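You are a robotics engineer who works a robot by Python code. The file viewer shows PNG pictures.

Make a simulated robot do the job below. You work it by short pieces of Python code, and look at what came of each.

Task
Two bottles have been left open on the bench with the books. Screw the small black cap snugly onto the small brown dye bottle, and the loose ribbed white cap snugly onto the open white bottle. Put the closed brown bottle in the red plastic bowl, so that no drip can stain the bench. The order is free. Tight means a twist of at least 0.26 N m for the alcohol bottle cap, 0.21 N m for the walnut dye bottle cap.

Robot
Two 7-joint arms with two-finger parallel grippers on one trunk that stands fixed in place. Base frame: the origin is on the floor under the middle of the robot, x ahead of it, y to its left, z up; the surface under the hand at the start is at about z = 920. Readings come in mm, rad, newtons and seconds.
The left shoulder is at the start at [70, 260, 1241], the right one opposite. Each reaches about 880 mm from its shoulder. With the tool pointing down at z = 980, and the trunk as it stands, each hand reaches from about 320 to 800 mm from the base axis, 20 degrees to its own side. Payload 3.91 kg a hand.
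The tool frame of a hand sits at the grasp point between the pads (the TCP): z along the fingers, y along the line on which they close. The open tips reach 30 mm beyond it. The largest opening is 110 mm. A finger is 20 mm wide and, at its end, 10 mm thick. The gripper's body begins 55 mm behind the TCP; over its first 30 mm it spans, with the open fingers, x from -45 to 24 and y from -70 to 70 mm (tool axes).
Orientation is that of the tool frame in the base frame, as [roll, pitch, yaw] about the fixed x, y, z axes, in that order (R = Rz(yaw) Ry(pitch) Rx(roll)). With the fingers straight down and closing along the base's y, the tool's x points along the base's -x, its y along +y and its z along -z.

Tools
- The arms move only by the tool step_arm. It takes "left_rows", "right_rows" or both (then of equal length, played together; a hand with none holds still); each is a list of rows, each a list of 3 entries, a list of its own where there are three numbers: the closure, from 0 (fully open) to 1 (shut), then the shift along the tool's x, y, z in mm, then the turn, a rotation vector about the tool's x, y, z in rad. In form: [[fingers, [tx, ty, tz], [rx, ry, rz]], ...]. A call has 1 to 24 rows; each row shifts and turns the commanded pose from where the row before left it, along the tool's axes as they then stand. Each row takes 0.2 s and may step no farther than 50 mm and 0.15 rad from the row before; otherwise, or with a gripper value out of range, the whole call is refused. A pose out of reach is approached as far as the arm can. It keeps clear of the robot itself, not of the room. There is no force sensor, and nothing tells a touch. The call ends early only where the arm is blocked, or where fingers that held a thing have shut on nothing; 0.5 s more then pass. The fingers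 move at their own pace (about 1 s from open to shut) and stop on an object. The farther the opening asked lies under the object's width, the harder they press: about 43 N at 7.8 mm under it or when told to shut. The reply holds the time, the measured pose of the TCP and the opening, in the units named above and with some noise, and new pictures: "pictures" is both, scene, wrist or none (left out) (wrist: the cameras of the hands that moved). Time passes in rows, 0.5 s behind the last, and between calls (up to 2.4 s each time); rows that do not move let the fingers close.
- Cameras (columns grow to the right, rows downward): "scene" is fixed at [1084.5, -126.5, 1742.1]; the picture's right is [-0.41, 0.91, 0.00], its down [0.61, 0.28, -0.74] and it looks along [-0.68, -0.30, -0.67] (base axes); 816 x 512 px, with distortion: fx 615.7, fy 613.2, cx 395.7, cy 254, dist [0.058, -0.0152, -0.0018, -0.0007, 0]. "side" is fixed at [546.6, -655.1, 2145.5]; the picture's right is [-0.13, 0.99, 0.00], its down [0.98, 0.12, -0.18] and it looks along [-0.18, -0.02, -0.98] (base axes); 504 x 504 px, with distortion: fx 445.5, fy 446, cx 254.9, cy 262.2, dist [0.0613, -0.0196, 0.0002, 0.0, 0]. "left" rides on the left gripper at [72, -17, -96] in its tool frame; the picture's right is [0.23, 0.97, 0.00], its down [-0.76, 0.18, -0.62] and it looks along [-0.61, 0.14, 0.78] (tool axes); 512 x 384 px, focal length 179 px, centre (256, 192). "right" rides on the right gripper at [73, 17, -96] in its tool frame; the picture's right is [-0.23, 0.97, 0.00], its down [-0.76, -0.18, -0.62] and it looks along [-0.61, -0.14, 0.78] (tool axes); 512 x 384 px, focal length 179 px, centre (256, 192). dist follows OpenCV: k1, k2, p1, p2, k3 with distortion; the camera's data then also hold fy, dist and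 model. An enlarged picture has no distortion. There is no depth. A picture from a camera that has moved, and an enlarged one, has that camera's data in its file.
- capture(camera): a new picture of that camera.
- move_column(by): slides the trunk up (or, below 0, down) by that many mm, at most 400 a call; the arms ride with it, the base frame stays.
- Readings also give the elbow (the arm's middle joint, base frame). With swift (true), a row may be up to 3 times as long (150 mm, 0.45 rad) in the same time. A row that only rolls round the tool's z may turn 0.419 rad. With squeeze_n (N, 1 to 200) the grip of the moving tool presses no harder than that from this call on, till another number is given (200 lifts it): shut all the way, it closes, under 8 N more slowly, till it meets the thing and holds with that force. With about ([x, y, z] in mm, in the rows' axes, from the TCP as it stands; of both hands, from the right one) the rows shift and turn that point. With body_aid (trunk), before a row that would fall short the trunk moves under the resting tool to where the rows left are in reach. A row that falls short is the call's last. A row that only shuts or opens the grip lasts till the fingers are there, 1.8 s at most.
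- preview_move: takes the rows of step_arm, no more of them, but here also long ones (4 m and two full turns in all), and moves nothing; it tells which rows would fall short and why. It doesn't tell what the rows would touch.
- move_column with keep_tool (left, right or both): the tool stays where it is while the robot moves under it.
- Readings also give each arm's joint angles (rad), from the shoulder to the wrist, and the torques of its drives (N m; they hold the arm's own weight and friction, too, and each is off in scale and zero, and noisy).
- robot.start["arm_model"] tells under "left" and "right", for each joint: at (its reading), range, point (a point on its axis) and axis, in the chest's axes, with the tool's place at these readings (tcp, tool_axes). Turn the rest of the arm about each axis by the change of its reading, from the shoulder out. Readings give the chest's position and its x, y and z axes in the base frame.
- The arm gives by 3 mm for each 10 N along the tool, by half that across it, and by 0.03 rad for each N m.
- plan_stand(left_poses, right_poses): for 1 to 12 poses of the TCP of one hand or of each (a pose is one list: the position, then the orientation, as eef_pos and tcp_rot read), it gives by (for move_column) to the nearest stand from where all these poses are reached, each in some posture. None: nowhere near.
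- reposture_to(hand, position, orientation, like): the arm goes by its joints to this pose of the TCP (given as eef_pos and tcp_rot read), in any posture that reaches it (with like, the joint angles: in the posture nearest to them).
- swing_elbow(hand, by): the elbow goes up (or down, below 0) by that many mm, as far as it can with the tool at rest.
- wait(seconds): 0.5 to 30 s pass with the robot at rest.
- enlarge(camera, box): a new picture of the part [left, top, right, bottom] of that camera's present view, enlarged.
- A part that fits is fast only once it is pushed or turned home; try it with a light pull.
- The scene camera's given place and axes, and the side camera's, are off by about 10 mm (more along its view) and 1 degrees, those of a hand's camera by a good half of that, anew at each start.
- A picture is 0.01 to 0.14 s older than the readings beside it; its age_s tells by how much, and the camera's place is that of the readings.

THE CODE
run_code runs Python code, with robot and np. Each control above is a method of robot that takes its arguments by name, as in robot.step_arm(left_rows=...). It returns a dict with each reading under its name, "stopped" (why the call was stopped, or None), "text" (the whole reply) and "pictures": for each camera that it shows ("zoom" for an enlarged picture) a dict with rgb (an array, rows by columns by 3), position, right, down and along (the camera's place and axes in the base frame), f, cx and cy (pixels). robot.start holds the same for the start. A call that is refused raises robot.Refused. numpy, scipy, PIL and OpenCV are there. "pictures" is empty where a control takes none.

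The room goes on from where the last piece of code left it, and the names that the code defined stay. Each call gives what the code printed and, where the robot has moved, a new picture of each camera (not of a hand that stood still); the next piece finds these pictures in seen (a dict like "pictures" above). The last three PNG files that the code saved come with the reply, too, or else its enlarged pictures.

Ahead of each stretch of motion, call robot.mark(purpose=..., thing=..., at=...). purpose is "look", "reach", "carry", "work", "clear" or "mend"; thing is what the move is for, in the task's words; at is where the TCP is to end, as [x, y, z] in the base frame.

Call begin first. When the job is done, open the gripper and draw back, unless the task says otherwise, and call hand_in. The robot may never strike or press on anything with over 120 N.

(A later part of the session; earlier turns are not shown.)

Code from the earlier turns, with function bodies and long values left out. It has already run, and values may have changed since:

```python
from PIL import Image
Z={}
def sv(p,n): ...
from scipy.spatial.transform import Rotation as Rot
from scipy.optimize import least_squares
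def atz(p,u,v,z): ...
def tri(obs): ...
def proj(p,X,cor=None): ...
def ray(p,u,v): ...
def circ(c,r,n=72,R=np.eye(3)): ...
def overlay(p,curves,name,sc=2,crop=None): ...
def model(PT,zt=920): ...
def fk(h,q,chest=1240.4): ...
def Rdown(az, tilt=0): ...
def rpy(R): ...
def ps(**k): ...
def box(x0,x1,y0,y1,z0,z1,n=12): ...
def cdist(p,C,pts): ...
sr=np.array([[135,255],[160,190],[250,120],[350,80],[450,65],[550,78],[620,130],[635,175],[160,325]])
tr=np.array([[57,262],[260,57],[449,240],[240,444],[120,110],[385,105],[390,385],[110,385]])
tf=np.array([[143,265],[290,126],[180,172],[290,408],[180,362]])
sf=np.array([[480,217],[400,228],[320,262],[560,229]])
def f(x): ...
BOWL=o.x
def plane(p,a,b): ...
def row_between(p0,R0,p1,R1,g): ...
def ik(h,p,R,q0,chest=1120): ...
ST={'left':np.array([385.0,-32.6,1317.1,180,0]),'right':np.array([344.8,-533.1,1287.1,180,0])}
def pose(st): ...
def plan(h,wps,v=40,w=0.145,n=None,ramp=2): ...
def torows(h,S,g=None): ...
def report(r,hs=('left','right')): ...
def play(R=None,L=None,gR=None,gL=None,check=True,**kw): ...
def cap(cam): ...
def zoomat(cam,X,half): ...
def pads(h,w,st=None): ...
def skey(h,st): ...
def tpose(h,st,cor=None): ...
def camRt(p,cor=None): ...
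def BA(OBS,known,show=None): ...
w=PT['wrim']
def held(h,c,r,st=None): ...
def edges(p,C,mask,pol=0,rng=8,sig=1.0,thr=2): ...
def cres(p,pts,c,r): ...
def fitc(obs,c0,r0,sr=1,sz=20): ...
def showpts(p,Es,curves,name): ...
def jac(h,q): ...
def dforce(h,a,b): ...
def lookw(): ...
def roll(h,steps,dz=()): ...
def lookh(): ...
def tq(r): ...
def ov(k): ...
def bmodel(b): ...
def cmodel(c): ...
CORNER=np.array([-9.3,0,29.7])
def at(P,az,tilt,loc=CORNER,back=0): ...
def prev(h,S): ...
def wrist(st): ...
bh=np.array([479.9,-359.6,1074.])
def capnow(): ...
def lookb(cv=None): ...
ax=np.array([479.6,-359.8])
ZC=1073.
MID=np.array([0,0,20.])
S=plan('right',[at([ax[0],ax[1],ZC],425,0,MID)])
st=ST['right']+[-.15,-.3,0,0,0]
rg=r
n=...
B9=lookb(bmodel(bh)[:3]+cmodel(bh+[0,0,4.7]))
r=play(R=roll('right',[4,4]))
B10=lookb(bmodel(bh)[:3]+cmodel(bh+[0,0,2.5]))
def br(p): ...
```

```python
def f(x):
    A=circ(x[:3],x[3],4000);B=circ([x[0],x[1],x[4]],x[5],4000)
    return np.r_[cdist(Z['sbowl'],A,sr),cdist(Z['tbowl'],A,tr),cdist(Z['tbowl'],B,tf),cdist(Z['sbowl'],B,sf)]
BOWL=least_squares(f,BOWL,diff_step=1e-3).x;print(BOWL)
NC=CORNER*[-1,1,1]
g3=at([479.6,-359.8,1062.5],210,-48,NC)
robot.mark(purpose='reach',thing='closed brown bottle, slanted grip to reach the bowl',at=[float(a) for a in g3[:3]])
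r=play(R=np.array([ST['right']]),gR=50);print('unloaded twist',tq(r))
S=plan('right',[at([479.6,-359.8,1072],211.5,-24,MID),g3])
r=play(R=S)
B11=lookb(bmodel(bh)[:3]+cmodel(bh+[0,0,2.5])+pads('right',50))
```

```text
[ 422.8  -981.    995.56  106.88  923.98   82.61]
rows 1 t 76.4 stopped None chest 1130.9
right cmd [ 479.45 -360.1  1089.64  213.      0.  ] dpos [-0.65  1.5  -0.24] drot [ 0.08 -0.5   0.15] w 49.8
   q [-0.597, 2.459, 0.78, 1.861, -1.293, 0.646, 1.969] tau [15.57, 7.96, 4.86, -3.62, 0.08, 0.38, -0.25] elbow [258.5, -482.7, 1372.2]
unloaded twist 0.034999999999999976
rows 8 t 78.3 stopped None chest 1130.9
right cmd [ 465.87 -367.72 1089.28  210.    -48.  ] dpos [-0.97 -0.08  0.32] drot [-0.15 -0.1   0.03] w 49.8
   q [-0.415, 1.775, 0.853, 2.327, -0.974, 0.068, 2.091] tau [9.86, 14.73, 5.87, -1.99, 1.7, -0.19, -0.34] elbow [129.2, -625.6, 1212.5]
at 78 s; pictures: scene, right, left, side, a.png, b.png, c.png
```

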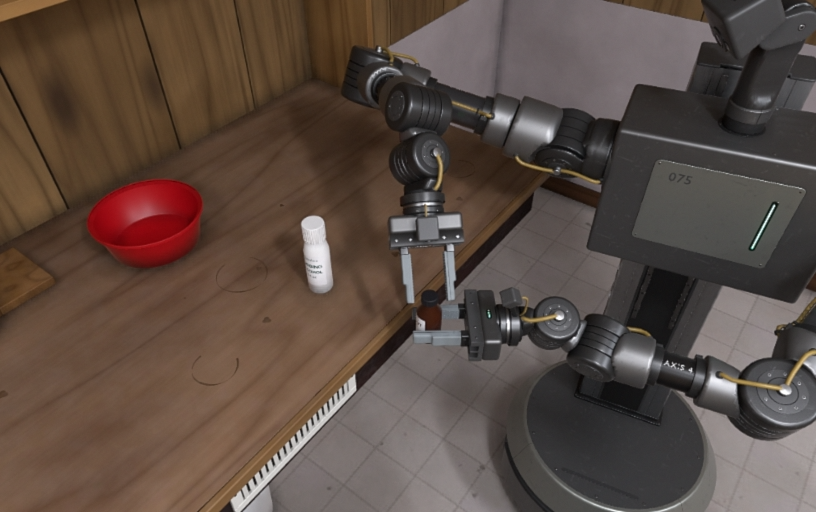

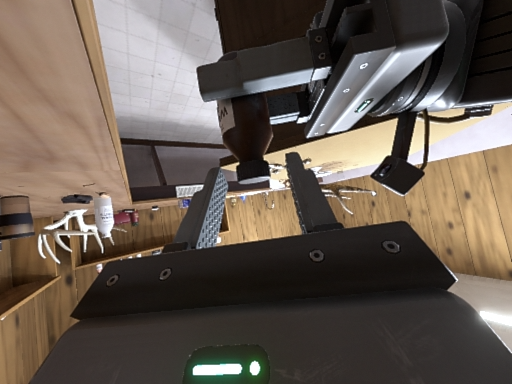

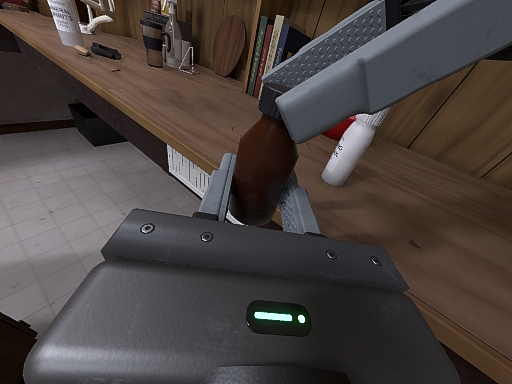

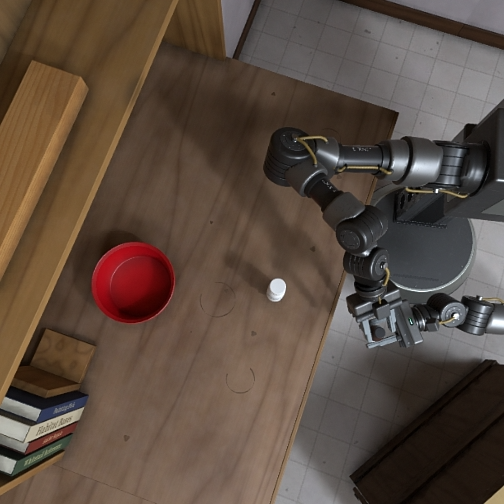

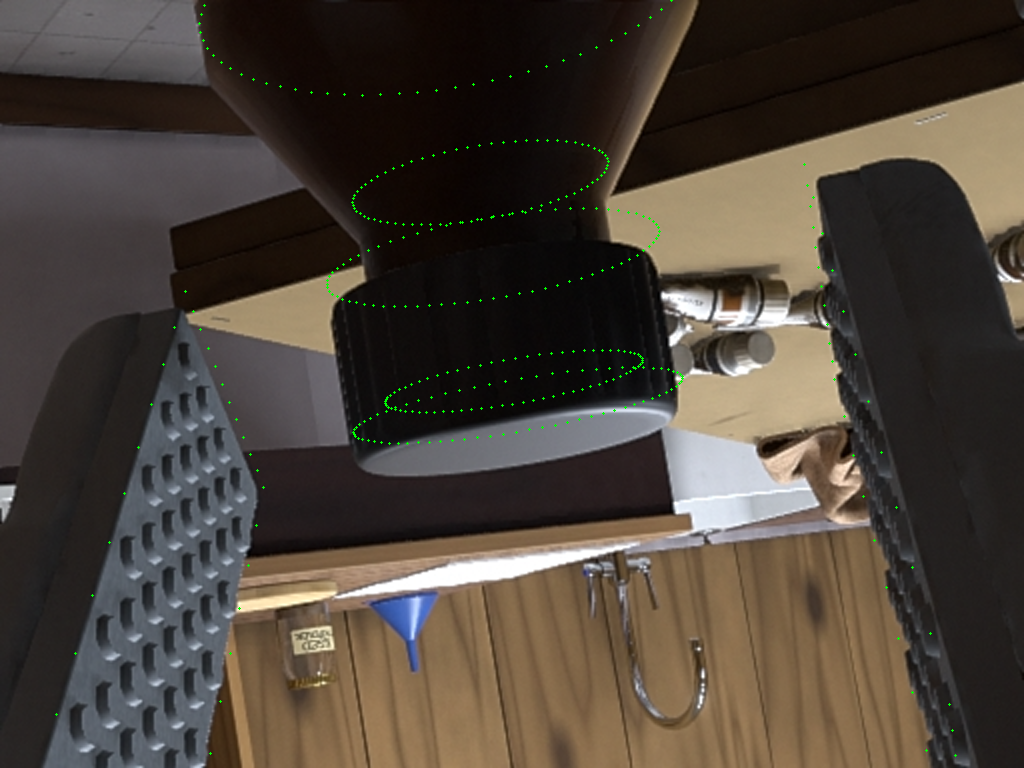

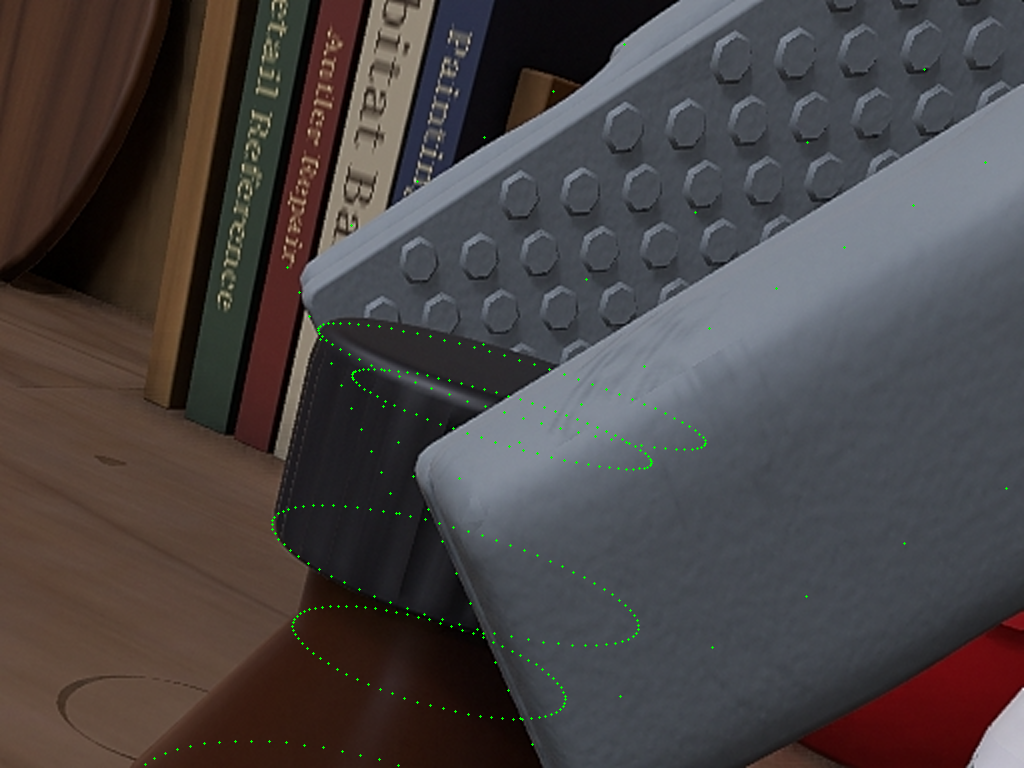

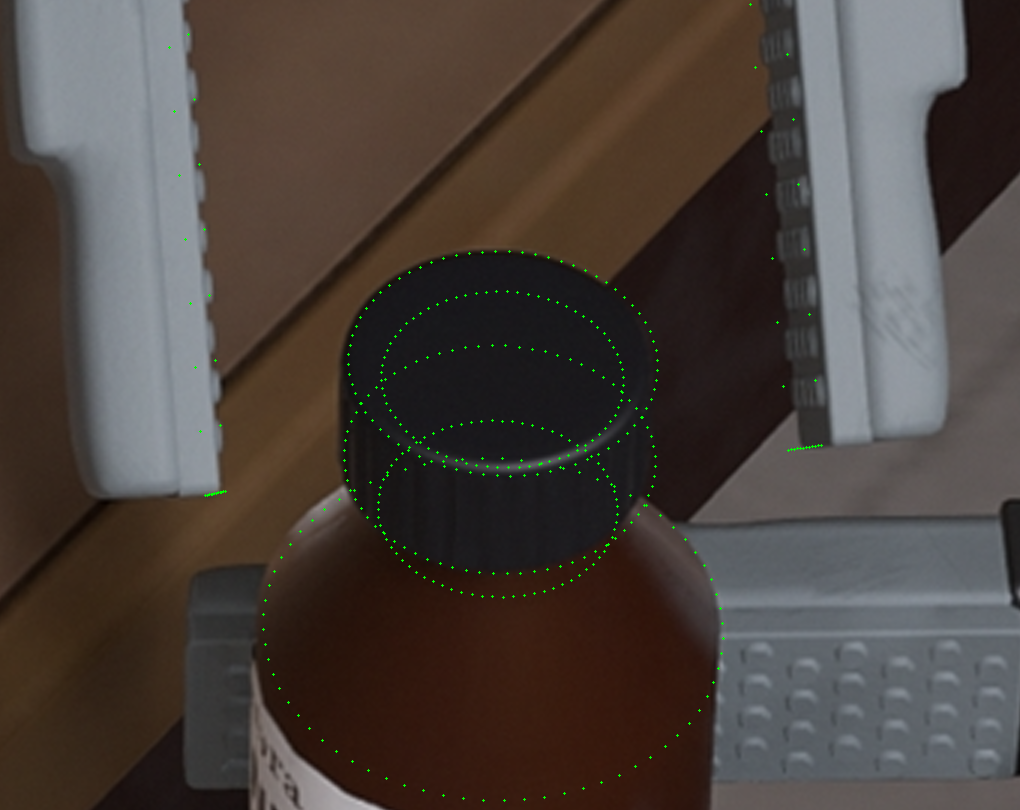

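```python
r=play(R=np.array([ST['right']]),gR=0,squeeze_n=35)
assert 23<r['right_gripper_width']<27
BX=np.array([410.,-954.])
S=plan('right',[at([497,-400,1095],205,-48,NC),at([520,-620,1135],160,-48,NC),at([440,-890,1118],122,-48,NC),at([BX[0],BX[1],1075],116,-48,NC),at([BX[0],BX[1],1012],116,-48,NC)],v=38)
print(len(S),prev('right',S))
for st in S:
    p,R=pose(st);cn=p+R@NC;cam=p+R@[105,20,-105]
    print(cn,'bottom',round(cn[2]-78),'to bowl',round(np.hypot(*(cn[:2]-BOWL[:2]))),'to white',round(np.hypot(*(cn[:2]-w[:2]))),'cam',cam,round(wrist(st)))
```

```text
rows 1 t 79.7 stopped None chest 1130.9
right cmd [ 465.87 -367.72 1089.28  210.    -48.  ] dpos [-0.67  0.02  0.52] drot [-0.15 -0.1   0.03] w 24.8
   q [-0.415, 1.775, 0.853, 2.327, -0.974, 0.066, 2.091] tau [8.94, 14.8, 6.08, -1.53, 1.55, 0.29, -0.32] elbow [129.2, -625.6, 1212.5]
21 every row is in reach
[ 483.94 -367.98 1070.74] bottom 993 to bowl 616 to white 257 cam [ 330.83 -430.42 1089.76] 346
[ 492.29 -385.31 1086.5 ] bottom 1009 to bowl 600 to white 243 cam [ 336.98 -442.06 1105.51] 361
[ 500.98 -418.68 1101.64] bottom 1024 to bowl 568 to white 217 cam [ 341.29 -461.61 1120.65] 380
[ 507.55 -455.08 1112.36] bottom 1034 to bowl 533 to white 189 cam [ 343.78 -477.88 1131.37] 394
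[ 512.75 -491.67 1120.86] bottom 1043 to bowl 498 to white 164 cam [ 347.4  -491.49 1139.87] 407
[ 516.51 -527.34 1127.27] bottom 1049 to bowl 463 to white 143 cam [ 352.8  -504.11 1146.29] 420
[ 519.   -563.9  1131.97] bottom 1054 to bowl 428 to white 128 cam [ 360.13 -518.07 1150.99] 434
[ 520.08 -602.37 1134.67] bottom 1057 to bowl 391 to white 120 cam [ 368.82 -535.58 1153.68] 450
[ 518.92 -640.7  1134.91] bottom 1057 to bowl 354 to white 122 cam [ 376.26 -557.11 1153.93] 468
[ 513.55 -678.53 1134.31] bottom 1056 to bowl 316 to white 132 cam [ 380.49 -580.38 1153.32] 485
[ 504.83 -715.62 1133.14] bottom 1055 to bowl 278 to white 148 cam [ 382.12 -604.79 1152.15] 502
[ 493.72 -751.94 1131.42] bottom 1053 to bowl 240 to white 169 cam [ 381.8  -630.22 1150.43] 518
[ 480.98 -787.57 1129.11] bottom 1051 to bowl 202 to white 194 cam [ 380.02 -656.62 1148.13] 535
[ 467.24 -822.65 1126.16] bottom 1048 to bowl 164 to white 222 cam [ 377.17 -683.98 1145.17] 553
[ 453.1  -857.36 1122.43] bottom 1044 to bowl 127 to white 252 cam [ 373.62 -712.37 1141.44] 572
[ 439.25 -891.91 1117.68] bottom 1040 to bowl 91 to white 284 cam [ 369.76 -741.87 1136.69] 592
[ 424.78 -924.14 1106.01] bottom 1028 to bowl 57 to white 314 cam [ 363.58 -770.54 1125.02] 610
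[ 411.59 -950.88 1084.55] bottom 1007 to bowl 32 to white 340 cam [ 356.87 -794.84 1103.56] 623
[ 410.   -954.   1048.65] bottom 971 to bowl 30 to white 343 cam [ 356.02 -797.71 1067.67] 620
[ 410.   -954.   1024.22] bottom 946 to bowl 30 to white 343 cam [ 356.02 -797.71 1043.23] 618
[ 410. -954. 1012.] bottom 934 to bowl 30 to white 343 cam [ 356.02 -797.71 1031.01] 617
at 80 s; pictures: scene, right, left, side
```

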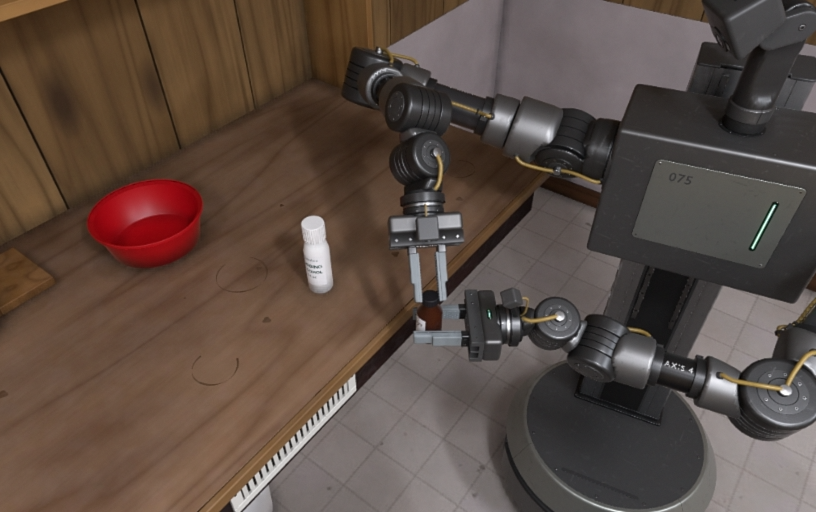

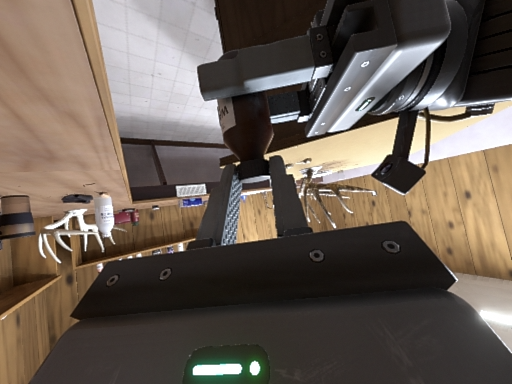

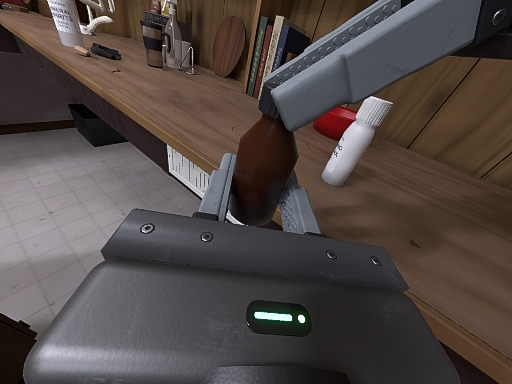

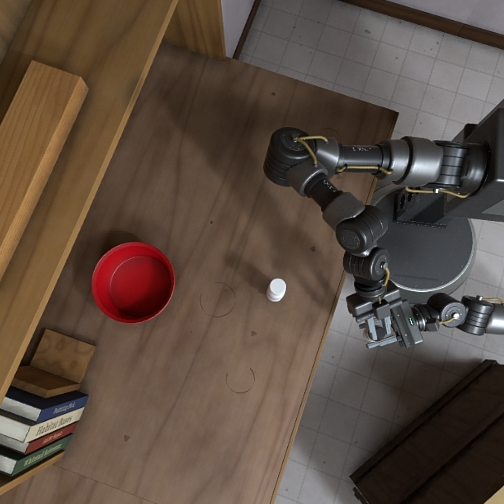

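```python
robot.mark(purpose='clear',thing='closed brown bottle',at=[float(a) for a in ST['left'][:3]])
r=play(L=np.array([ST['left']]),gL=110)
robot.mark(purpose='carry',thing='closed brown bottle into the red plastic bowl',at=[float(a) for a in at([BX[0],BX[1],999],116,-48,NC)[:3]])
r=play(R=S);rfree=r
def lookbowl():
    p,R=pose(ST['right']);cn=p+R@NC;rim=cn+[0,0,12.5]
    cv=bmodel(rim)[2:]+cmodel(rim+[0,0,2.5])+[circ(BOWL[:3],BOWL[3]),circ([BOWL[0],BOWL[1],BOWL[4]],BOWL[5])]
    X=[415,-965,985]
    overlay(zoomat('scene',X,100),cv,'a',sc=1);overlay(zoomat('side',X,130),cv,'b',sc=1)
lookbowl()
```

```text
rows 1 t 81.1 stopped None chest 1130.9
left cmd [ 478.09 -355.17 1010.    295.     90.  ] dpos [-0.19 -0.63  1.  ] drot [ 0.03 -0.16 -0.11] w 110.1
   q [1.185, -0.276, -1.576, 1.415, 0.19, -0.518, -2.019] tau [19.15, -4.56, 9.04, 3.13, 1.84, 0.5, -0.01] elbow [399.4, 129.5, 994.2]
rows 21 t 85.7 stopped None chest 1130.3
right cmd [ 403.05 -939.76 1038.78  116.    -48.  ] dpos [ 1.35  0.96 -3.28] drot [ 0.29 -0.1  -0.14] w 24.8
   q [-0.309, 1.777, 0.251, 0.962, -0.925, -0.257, 2.11] tau [9.52, 25.63, 5.08, -1.05, 1.57, -0.17, -0.36] elbow [126.6, -628.9, 1202.8]
at 86 s; pictures: scene, right, left, side, a.png, b.png
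```

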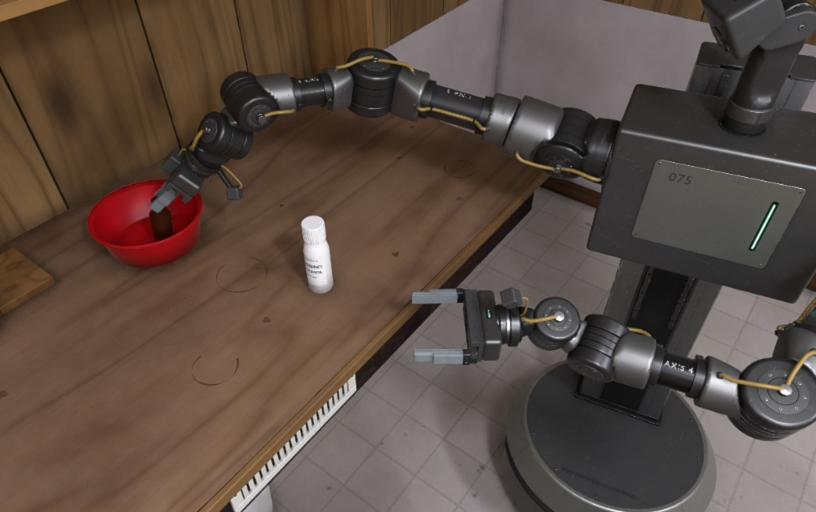

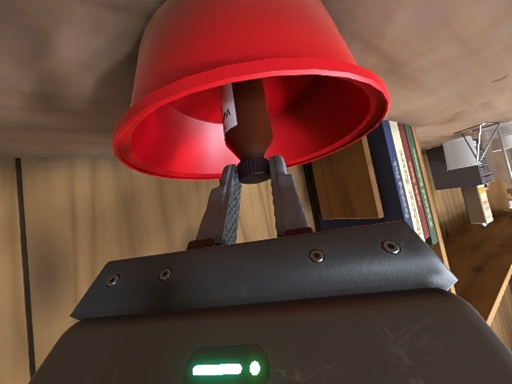

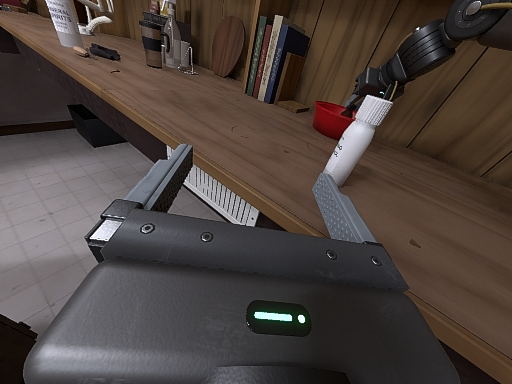

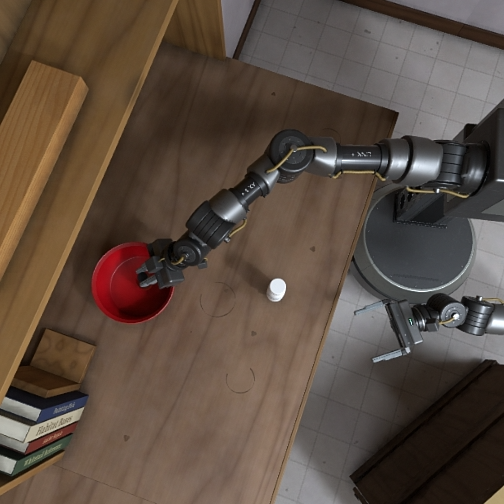

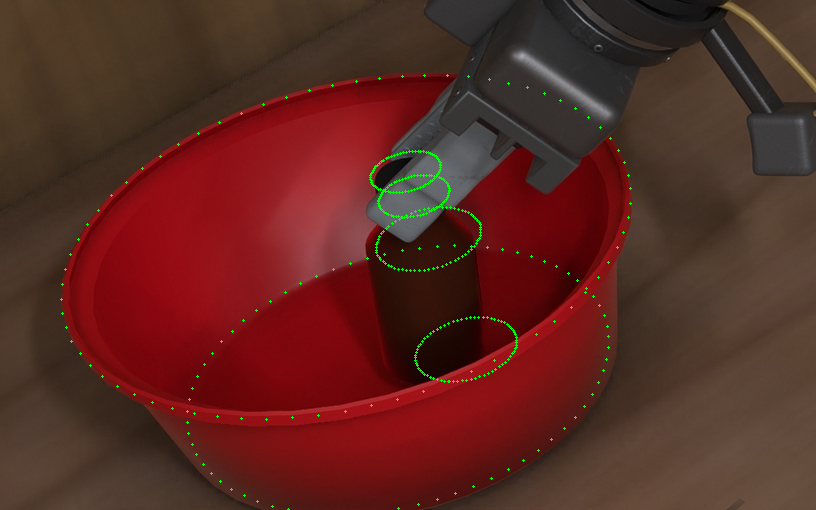

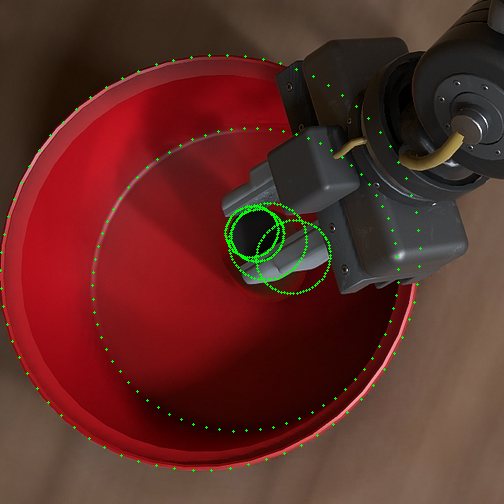

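```python
p,R=pose(ST['right']);cn=p+R@NC
zs=zoomat('scene',[412,-958,975],50);zr=zoomat('right',cn-[0,0,25],50)
def tmodel(piv,ang):
    Rr=Rot.from_rotvec(R[:,1]*np.radians(ang)).as_matrix()
    return [piv+(circ([0,0,z],r_))@Rr.T for z,r_ in ((6,12.9),(-6,12.9),(-27.5,19.8),(-56,19.8),(-84.5,19.8))]
print(R[:,1])
zs['rgb']=np.clip(zs['rgb']*1.8,0,255).astype(np.uint8)
piv=cn+[0,0,9]
print([tmodel(piv,a)[-1].mean(0) for a in (-8,8)])
overlay(zs,tmodel(piv+[1,1,-3],-8),'a');overlay(zr,tmodel(piv,-8),'b');
```

```text
[0.9  0.44 0.  ]
[array([ 415.16, -964.57,  937.32]), array([ 404.84, -943.43,  937.32])]
at 86 s; pictures: a.png, b.png
```

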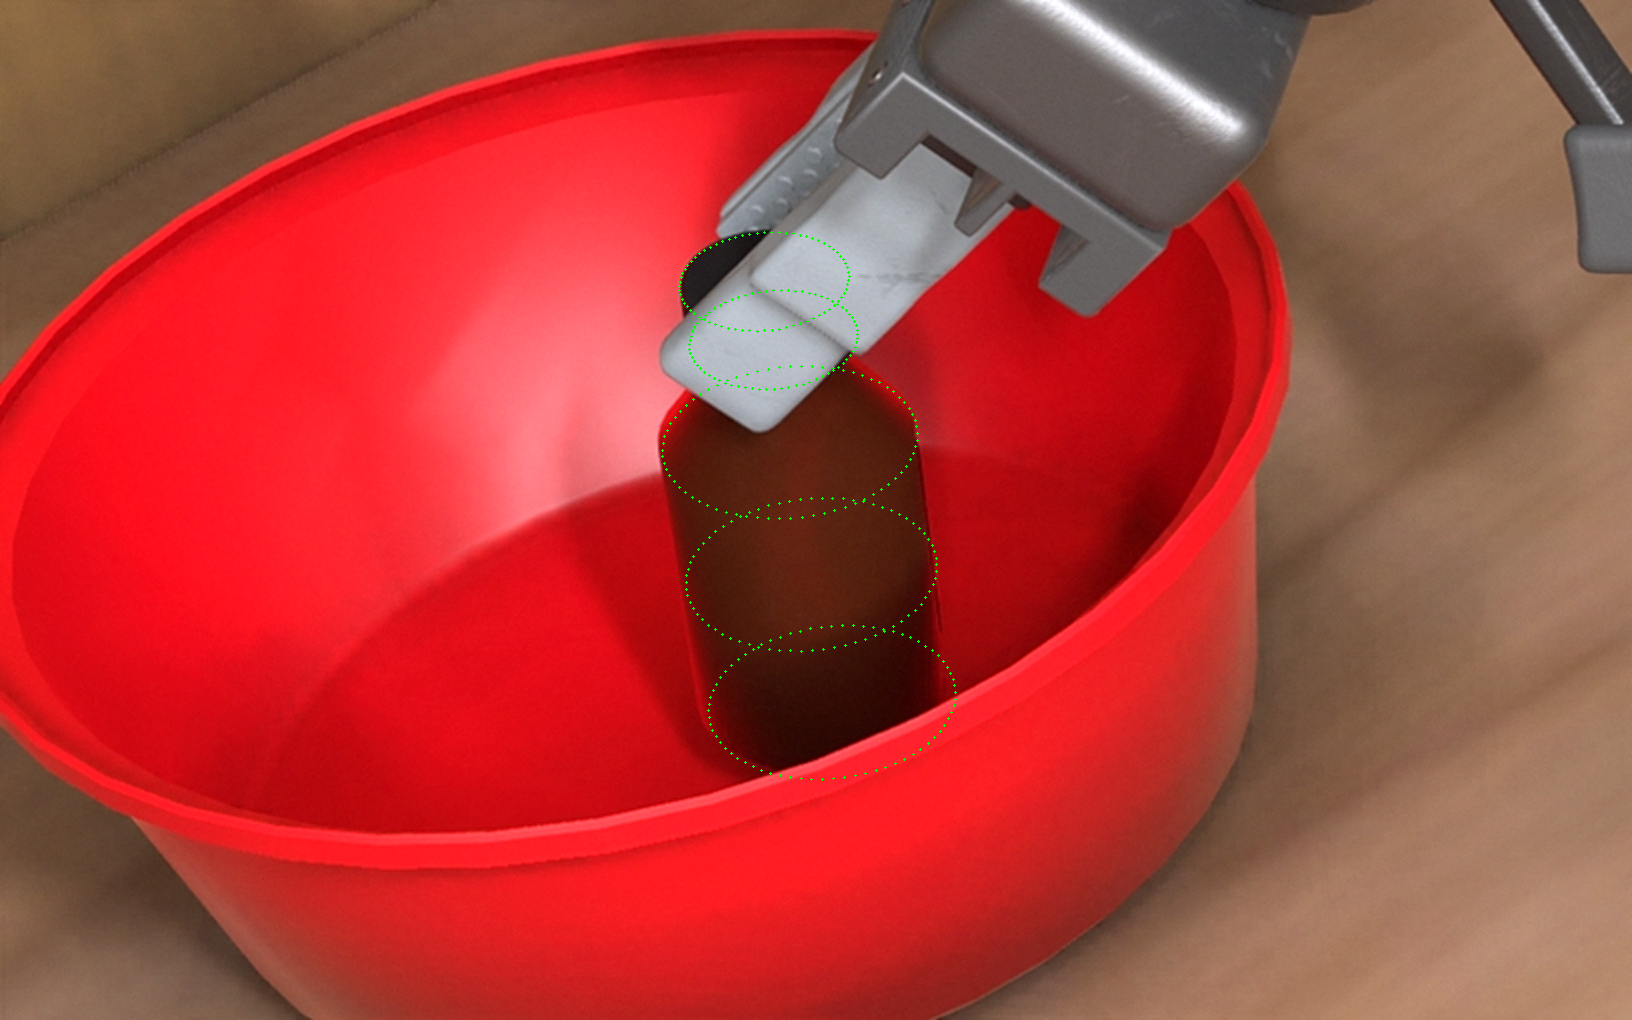

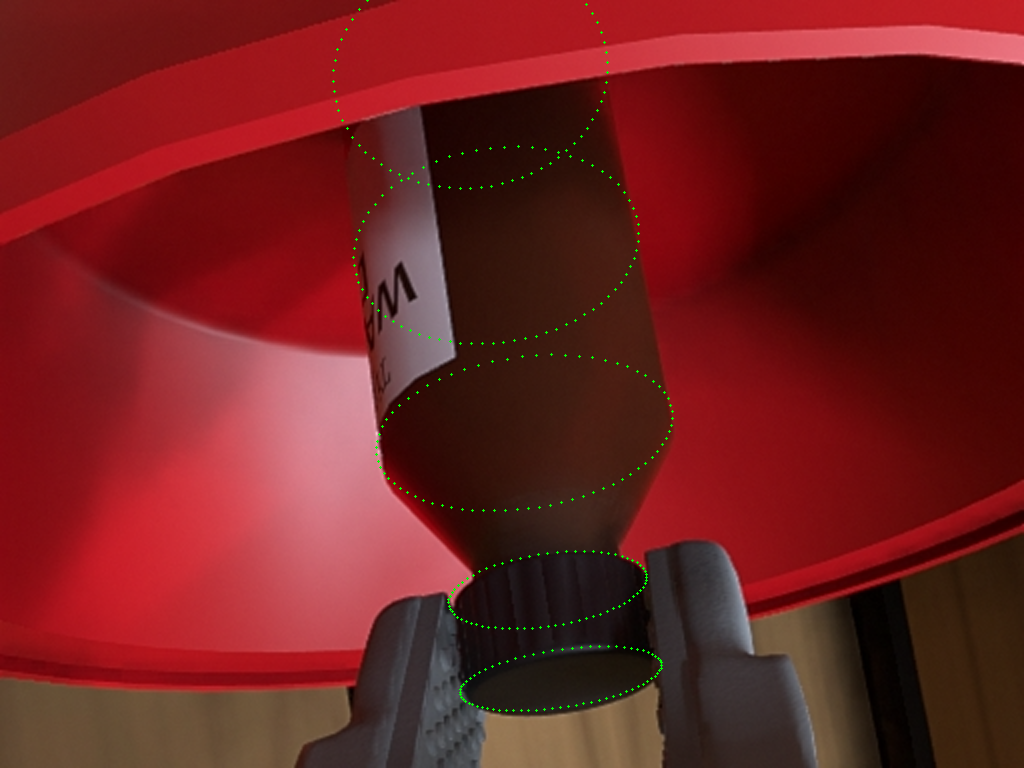

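```python
r=robot.wait(seconds=0.6);report(r,['right']);rfree=r
zs=zoomat('scene',[412,-958,975],50);zr=zoomat('right',cn-[0,0,25],50)
zs['rgb']=np.clip(zs['rgb']*1.8,0,255).astype(np.uint8)
overlay(zs,tmodel(piv,-9),'a');overlay(zr,tmodel(piv,-9),'b');
for t in (-39,-41):
    for P in ([410,-954],[405,-944],[403,-940]):
        st=at([P[0],P[1],1000],116,t,NC);print(t,P,round(wrist(st)),prev('right',[st])[:80])
```

```text
t 86.3 stopped None chest 1130.3
right cmd [ 403.05 -939.76 1038.78  116.    -48.  ] dpos [ 0.95  1.36 -1.68] drot [ 0.29 -0.1  -0.14] w 24.8
   q [-0.309, 1.778, 0.251, 0.96, -0.927, -0.255, 2.11] tau [8.39, 26.07, 5.14, -0.72, 1.67, -0.23, -0.27] elbow [125.8, -624.4, 1203.5]
-39 [410, -954] 643 every row is in reach
-39 [405, -944] 632 every row is in reach
-39 [403, -940] 628 every row is in reach
-41 [410, -954] 637 every row is in reach
-41 [405, -944] 626 every row is in reach
-41 [403, -940] 621 every row is in reach
at 86 s; pictures: scene, left, side, a.png, b.png
```

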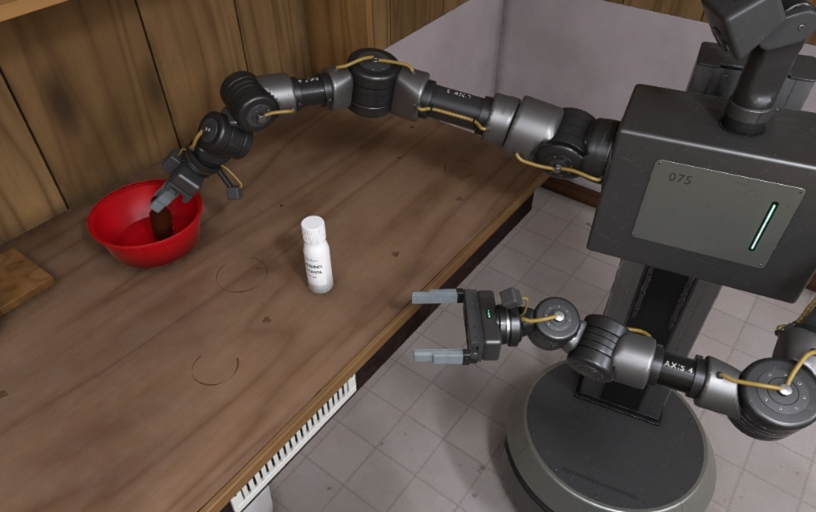

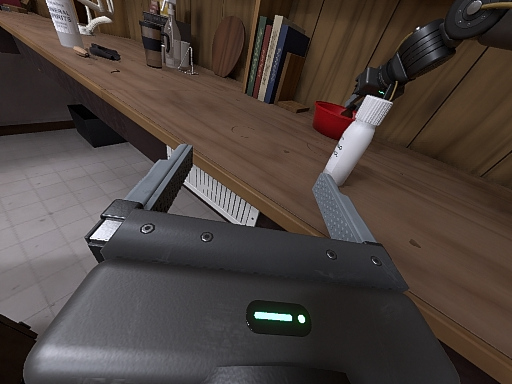

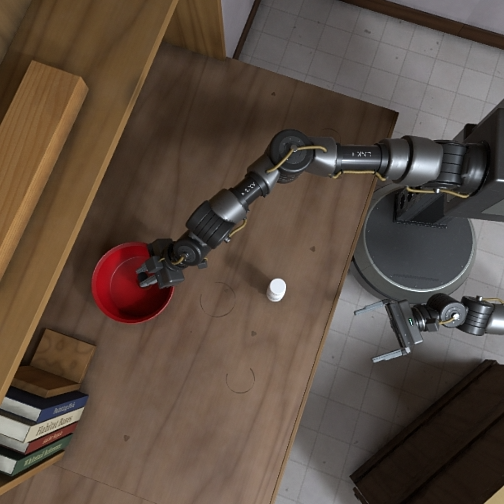

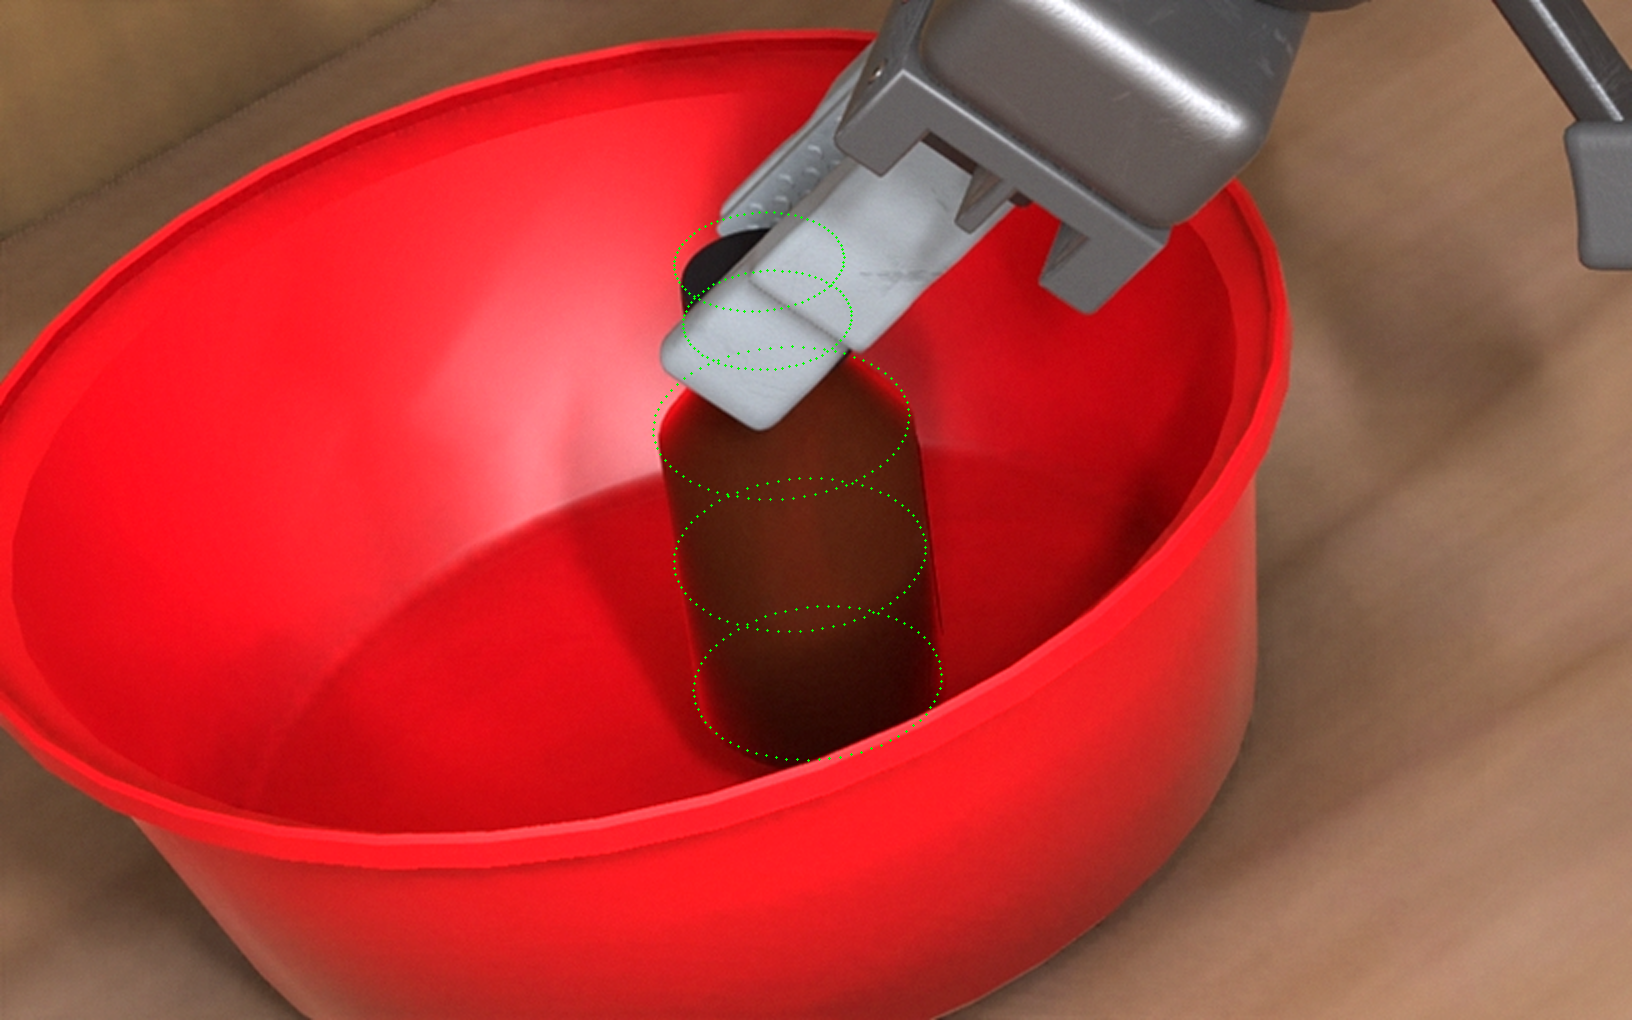

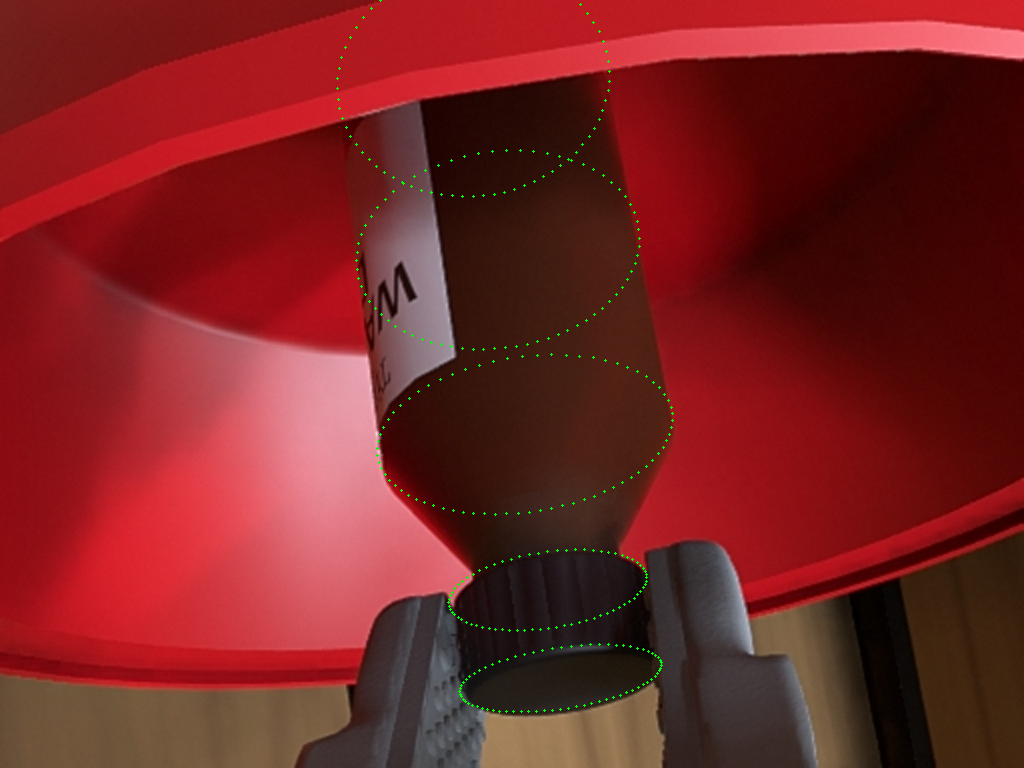

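```python
S=np.array([at([409,-952,1011],116,-46,NC),at([407.3,-948.6,1009],116,-42,NC),at([406,-946,1006.5],116,-39,NC),at([406,-946,1003.5],116,-39,NC),at([406,-946,1001.5],116,-39,NC),at([406,-946,1000],116,-39,NC)])
r=play(R=S);print(dforce('right',rfree,r))
p,R=pose(ST['right']);cn=p+R@NC;piv=cn+[.6,-1.2,9]
zs=zoomat('scene',[412,-958,975],50);zr=zoomat('right',cn-[0,0,25],50)
zs['rgb']=np.clip(zs['rgb']*1.8,0,255).astype(np.uint8)
overlay(zs,tmodel(piv,0),'a');overlay(zr,tmodel(piv,0),'b');
```

```text
rows 6 t 87.8 stopped None chest 1131.2
right cmd [ 400.97 -935.7  1028.93  116.    -39.  ] dpos [ 0.73 -0.1   2.77] drot [-0.19 -0.17 -0.15] w 24.8
   q [-0.576, 1.895, 0.318, 0.764, -0.974, 0.038, 2.159] tau [9.16, 18.23, 3.0, -0.41, 0.69, 0.46, -0.23] elbow [165.6, -616.4, 1223.4]
[-3.63 -1.31 -7.34]
at 88 s; pictures: scene, right, left, side, a.png, b.png
```

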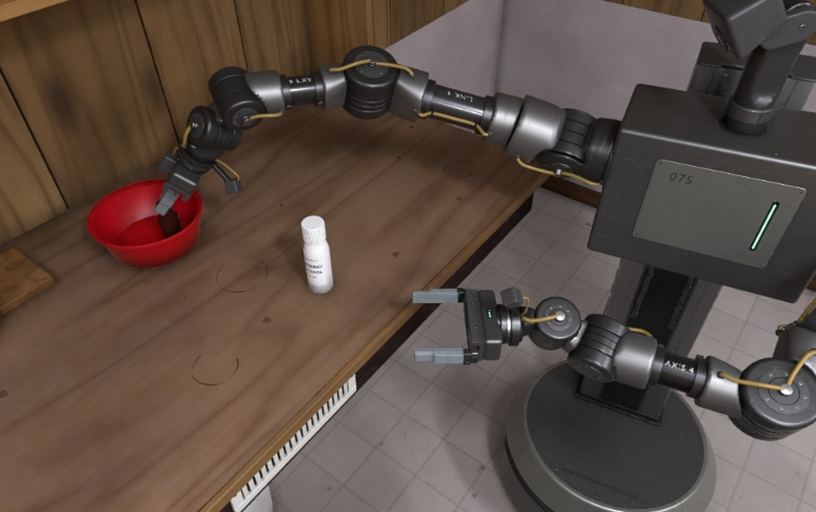

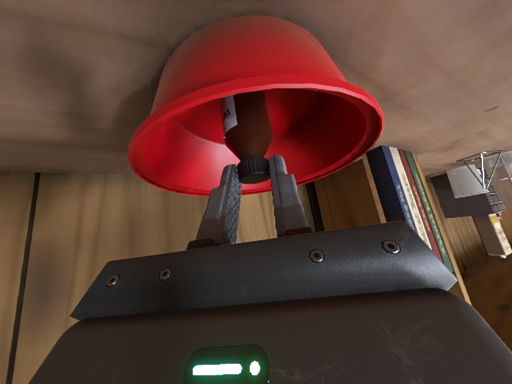

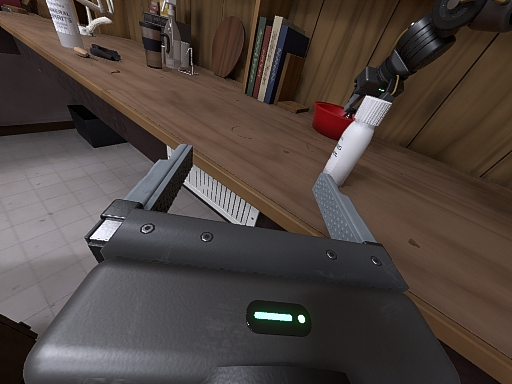

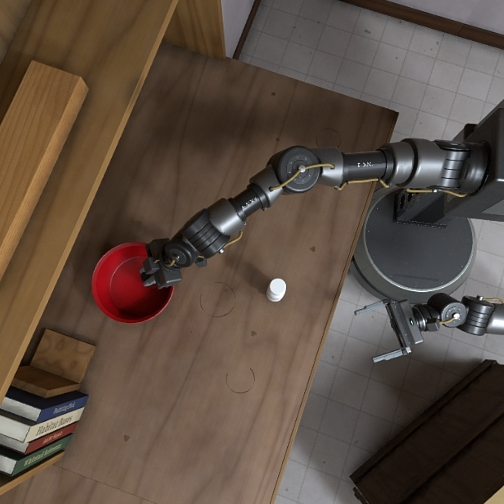

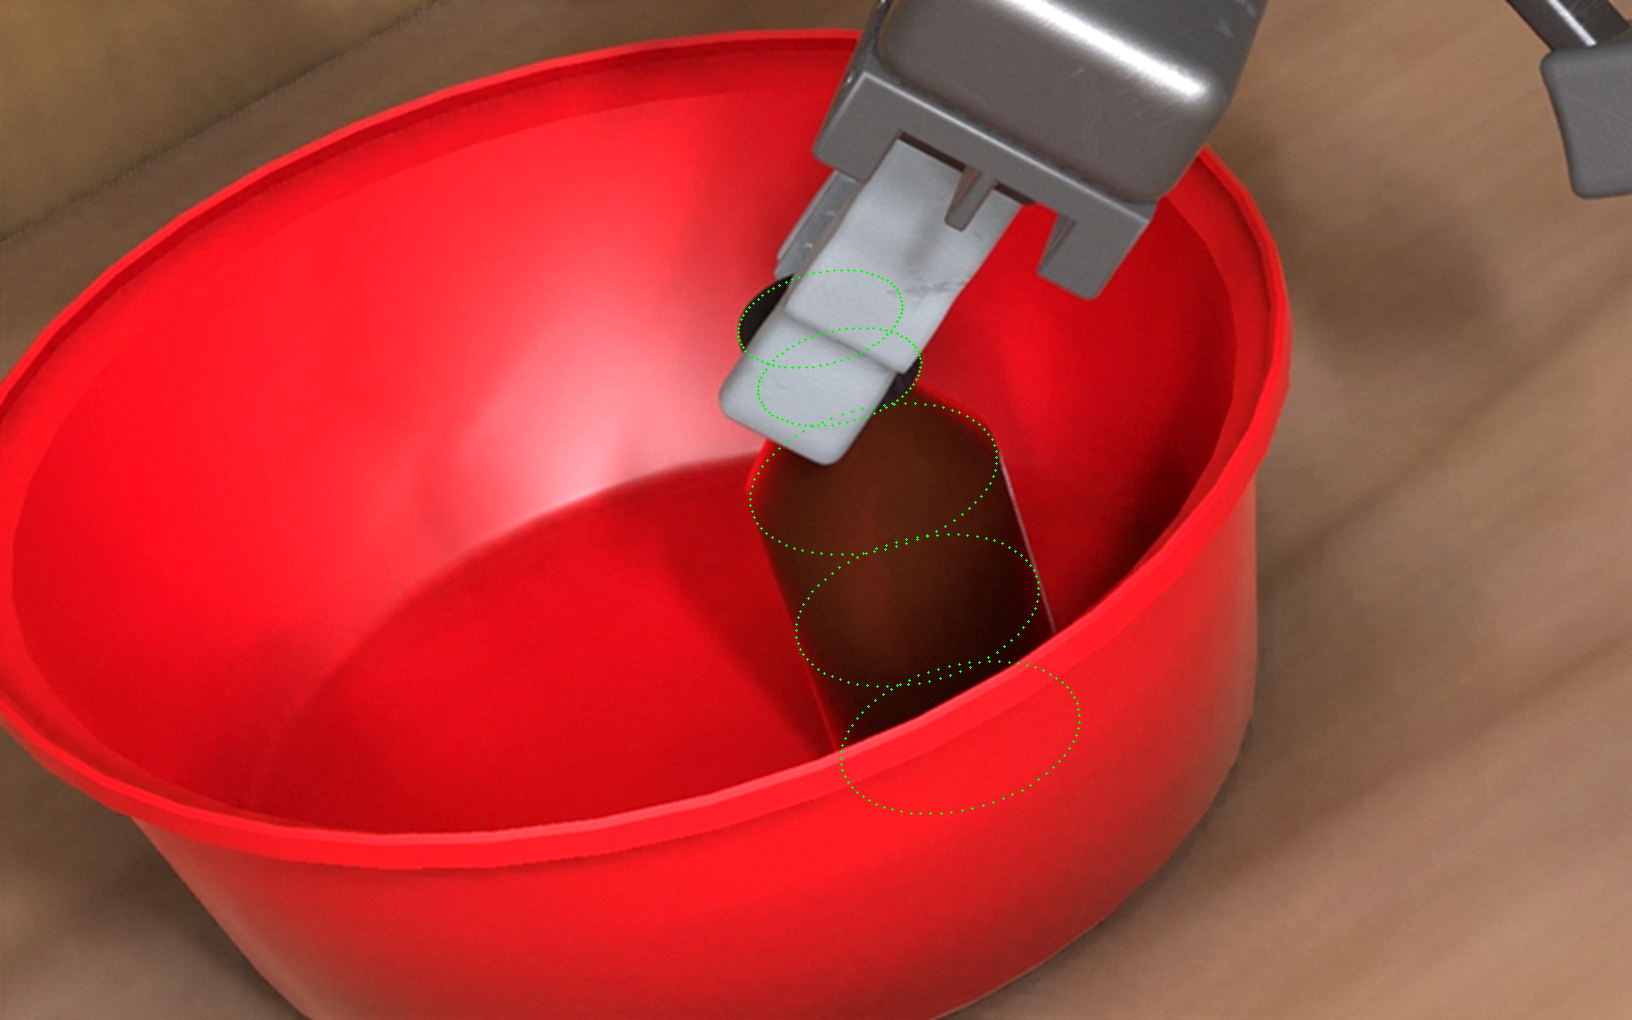

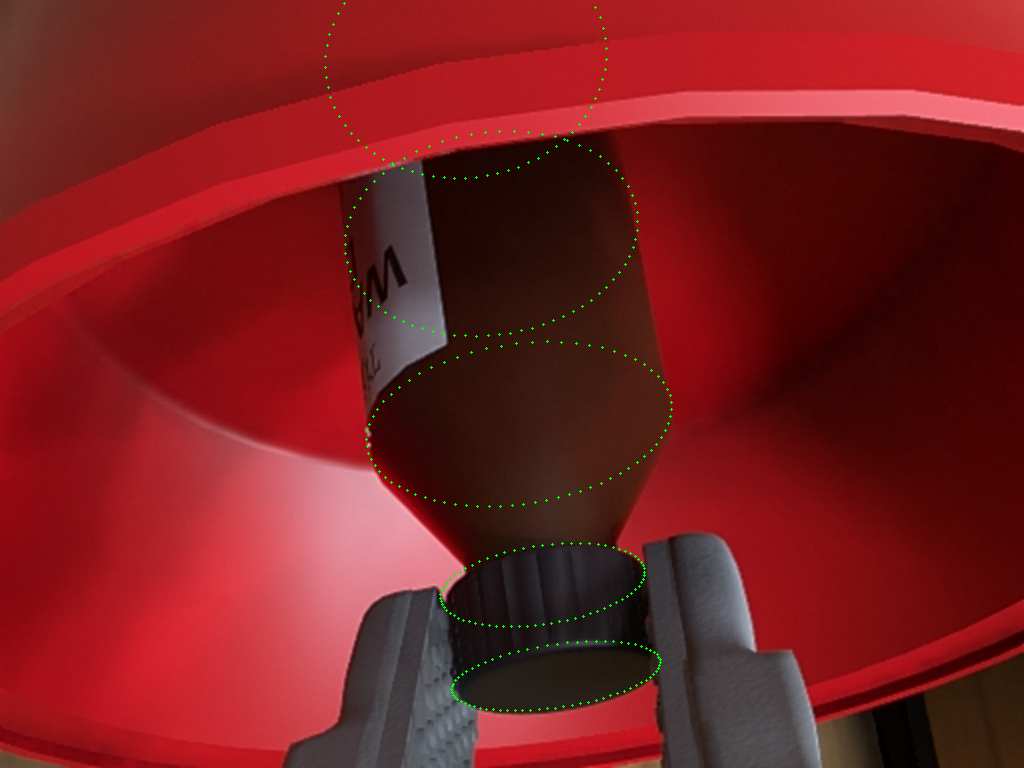

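```python
end=at([374,-880,1115],116,-39,NC)
robot.mark(purpose='clear',thing='closed brown bottle in the red bowl',at=[float(a) for a in end[:3]])
r=play(R=np.array([ST['right']]),gR=62)
S=plan('right',[end],v=35)
r=play(R=S,gR=[62]*2+[110]*(len(S)-2));report(r)
a=zoomat('scene',[415,-965,975],95);b_=zoomat('scene',[400,-611,1000],85);t=zoomat('side',[415,-965,985],130);l=zoomat('left',[400,-611,1010],90)
sv(a,'a');sv(b_,'b');Image.fromarray(np.hstack([t['rgb'][60:444],l['rgb']])).save('c.png')
```

```text
rows 1 t 88.7 stopped None chest 1131.8
right cmd [ 400.97 -935.7  1028.93  116.    -39.  ] dpos [ 2.03 -1.2  -1.53] drot [ 0.07 -0.05 -0.03] w 61.8
   q [-0.572, 1.89, 0.316, 0.77, -0.974, 0.035, 2.159] tau [10.15, 21.77, 4.19, -2.56, 1.33, -0.05, -0.22] elbow [164.2, -616.6, 1222.9]
rows 6 t 90.5 stopped None chest 1131.4
right cmd [ 368.97 -869.7  1143.93  116.    -39.  ] dpos [-0.17  0.3  -1.33] drot [ 0.02 -0.22 -0.1 ] w 110.4
   q [-0.002, 1.953, 0.157, 1.077, -1.339, -0.147, 2.218] tau [6.88, 24.5, 5.73, -1.28, 1.31, -0.1, -0.36] elbow [100.5, -609.2, 1277.3]
t 90.5 stopped None chest 1131.4
left cmd [ 478.09 -355.17 1010.    295.     90.  ] dpos [ 1.51 -1.23  0.2 ] drot [ 0.03 -0.1  -0.11] w 110.1
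   q [1.185, -0.276, -1.576, 1.414, 0.19, -0.517, -2.019] tau [19.89, -4.85, 8.83, 2.91, 1.87, 0.47, -0.05] elbow [401.3, 128.2, 997.7]
right cmd [ 368.97 -869.7  1143.93  116.    -39.  ] dpos [-0.17  0.3  -1.33] drot [ 0.02 -0.22 -0.1 ] w 110.4
   q [-0.002, 1.953, 0.157, 1.077, -1.339, -0.147, 2.218] tau [6.88, 24.5, 5.73, -1.28, 1.31, -0.1, -0.36] elbow [100.5, -609.2, 1277.3]
at 91 s; pictures: scene, right, left, side, a.png, b.png, c.png
```

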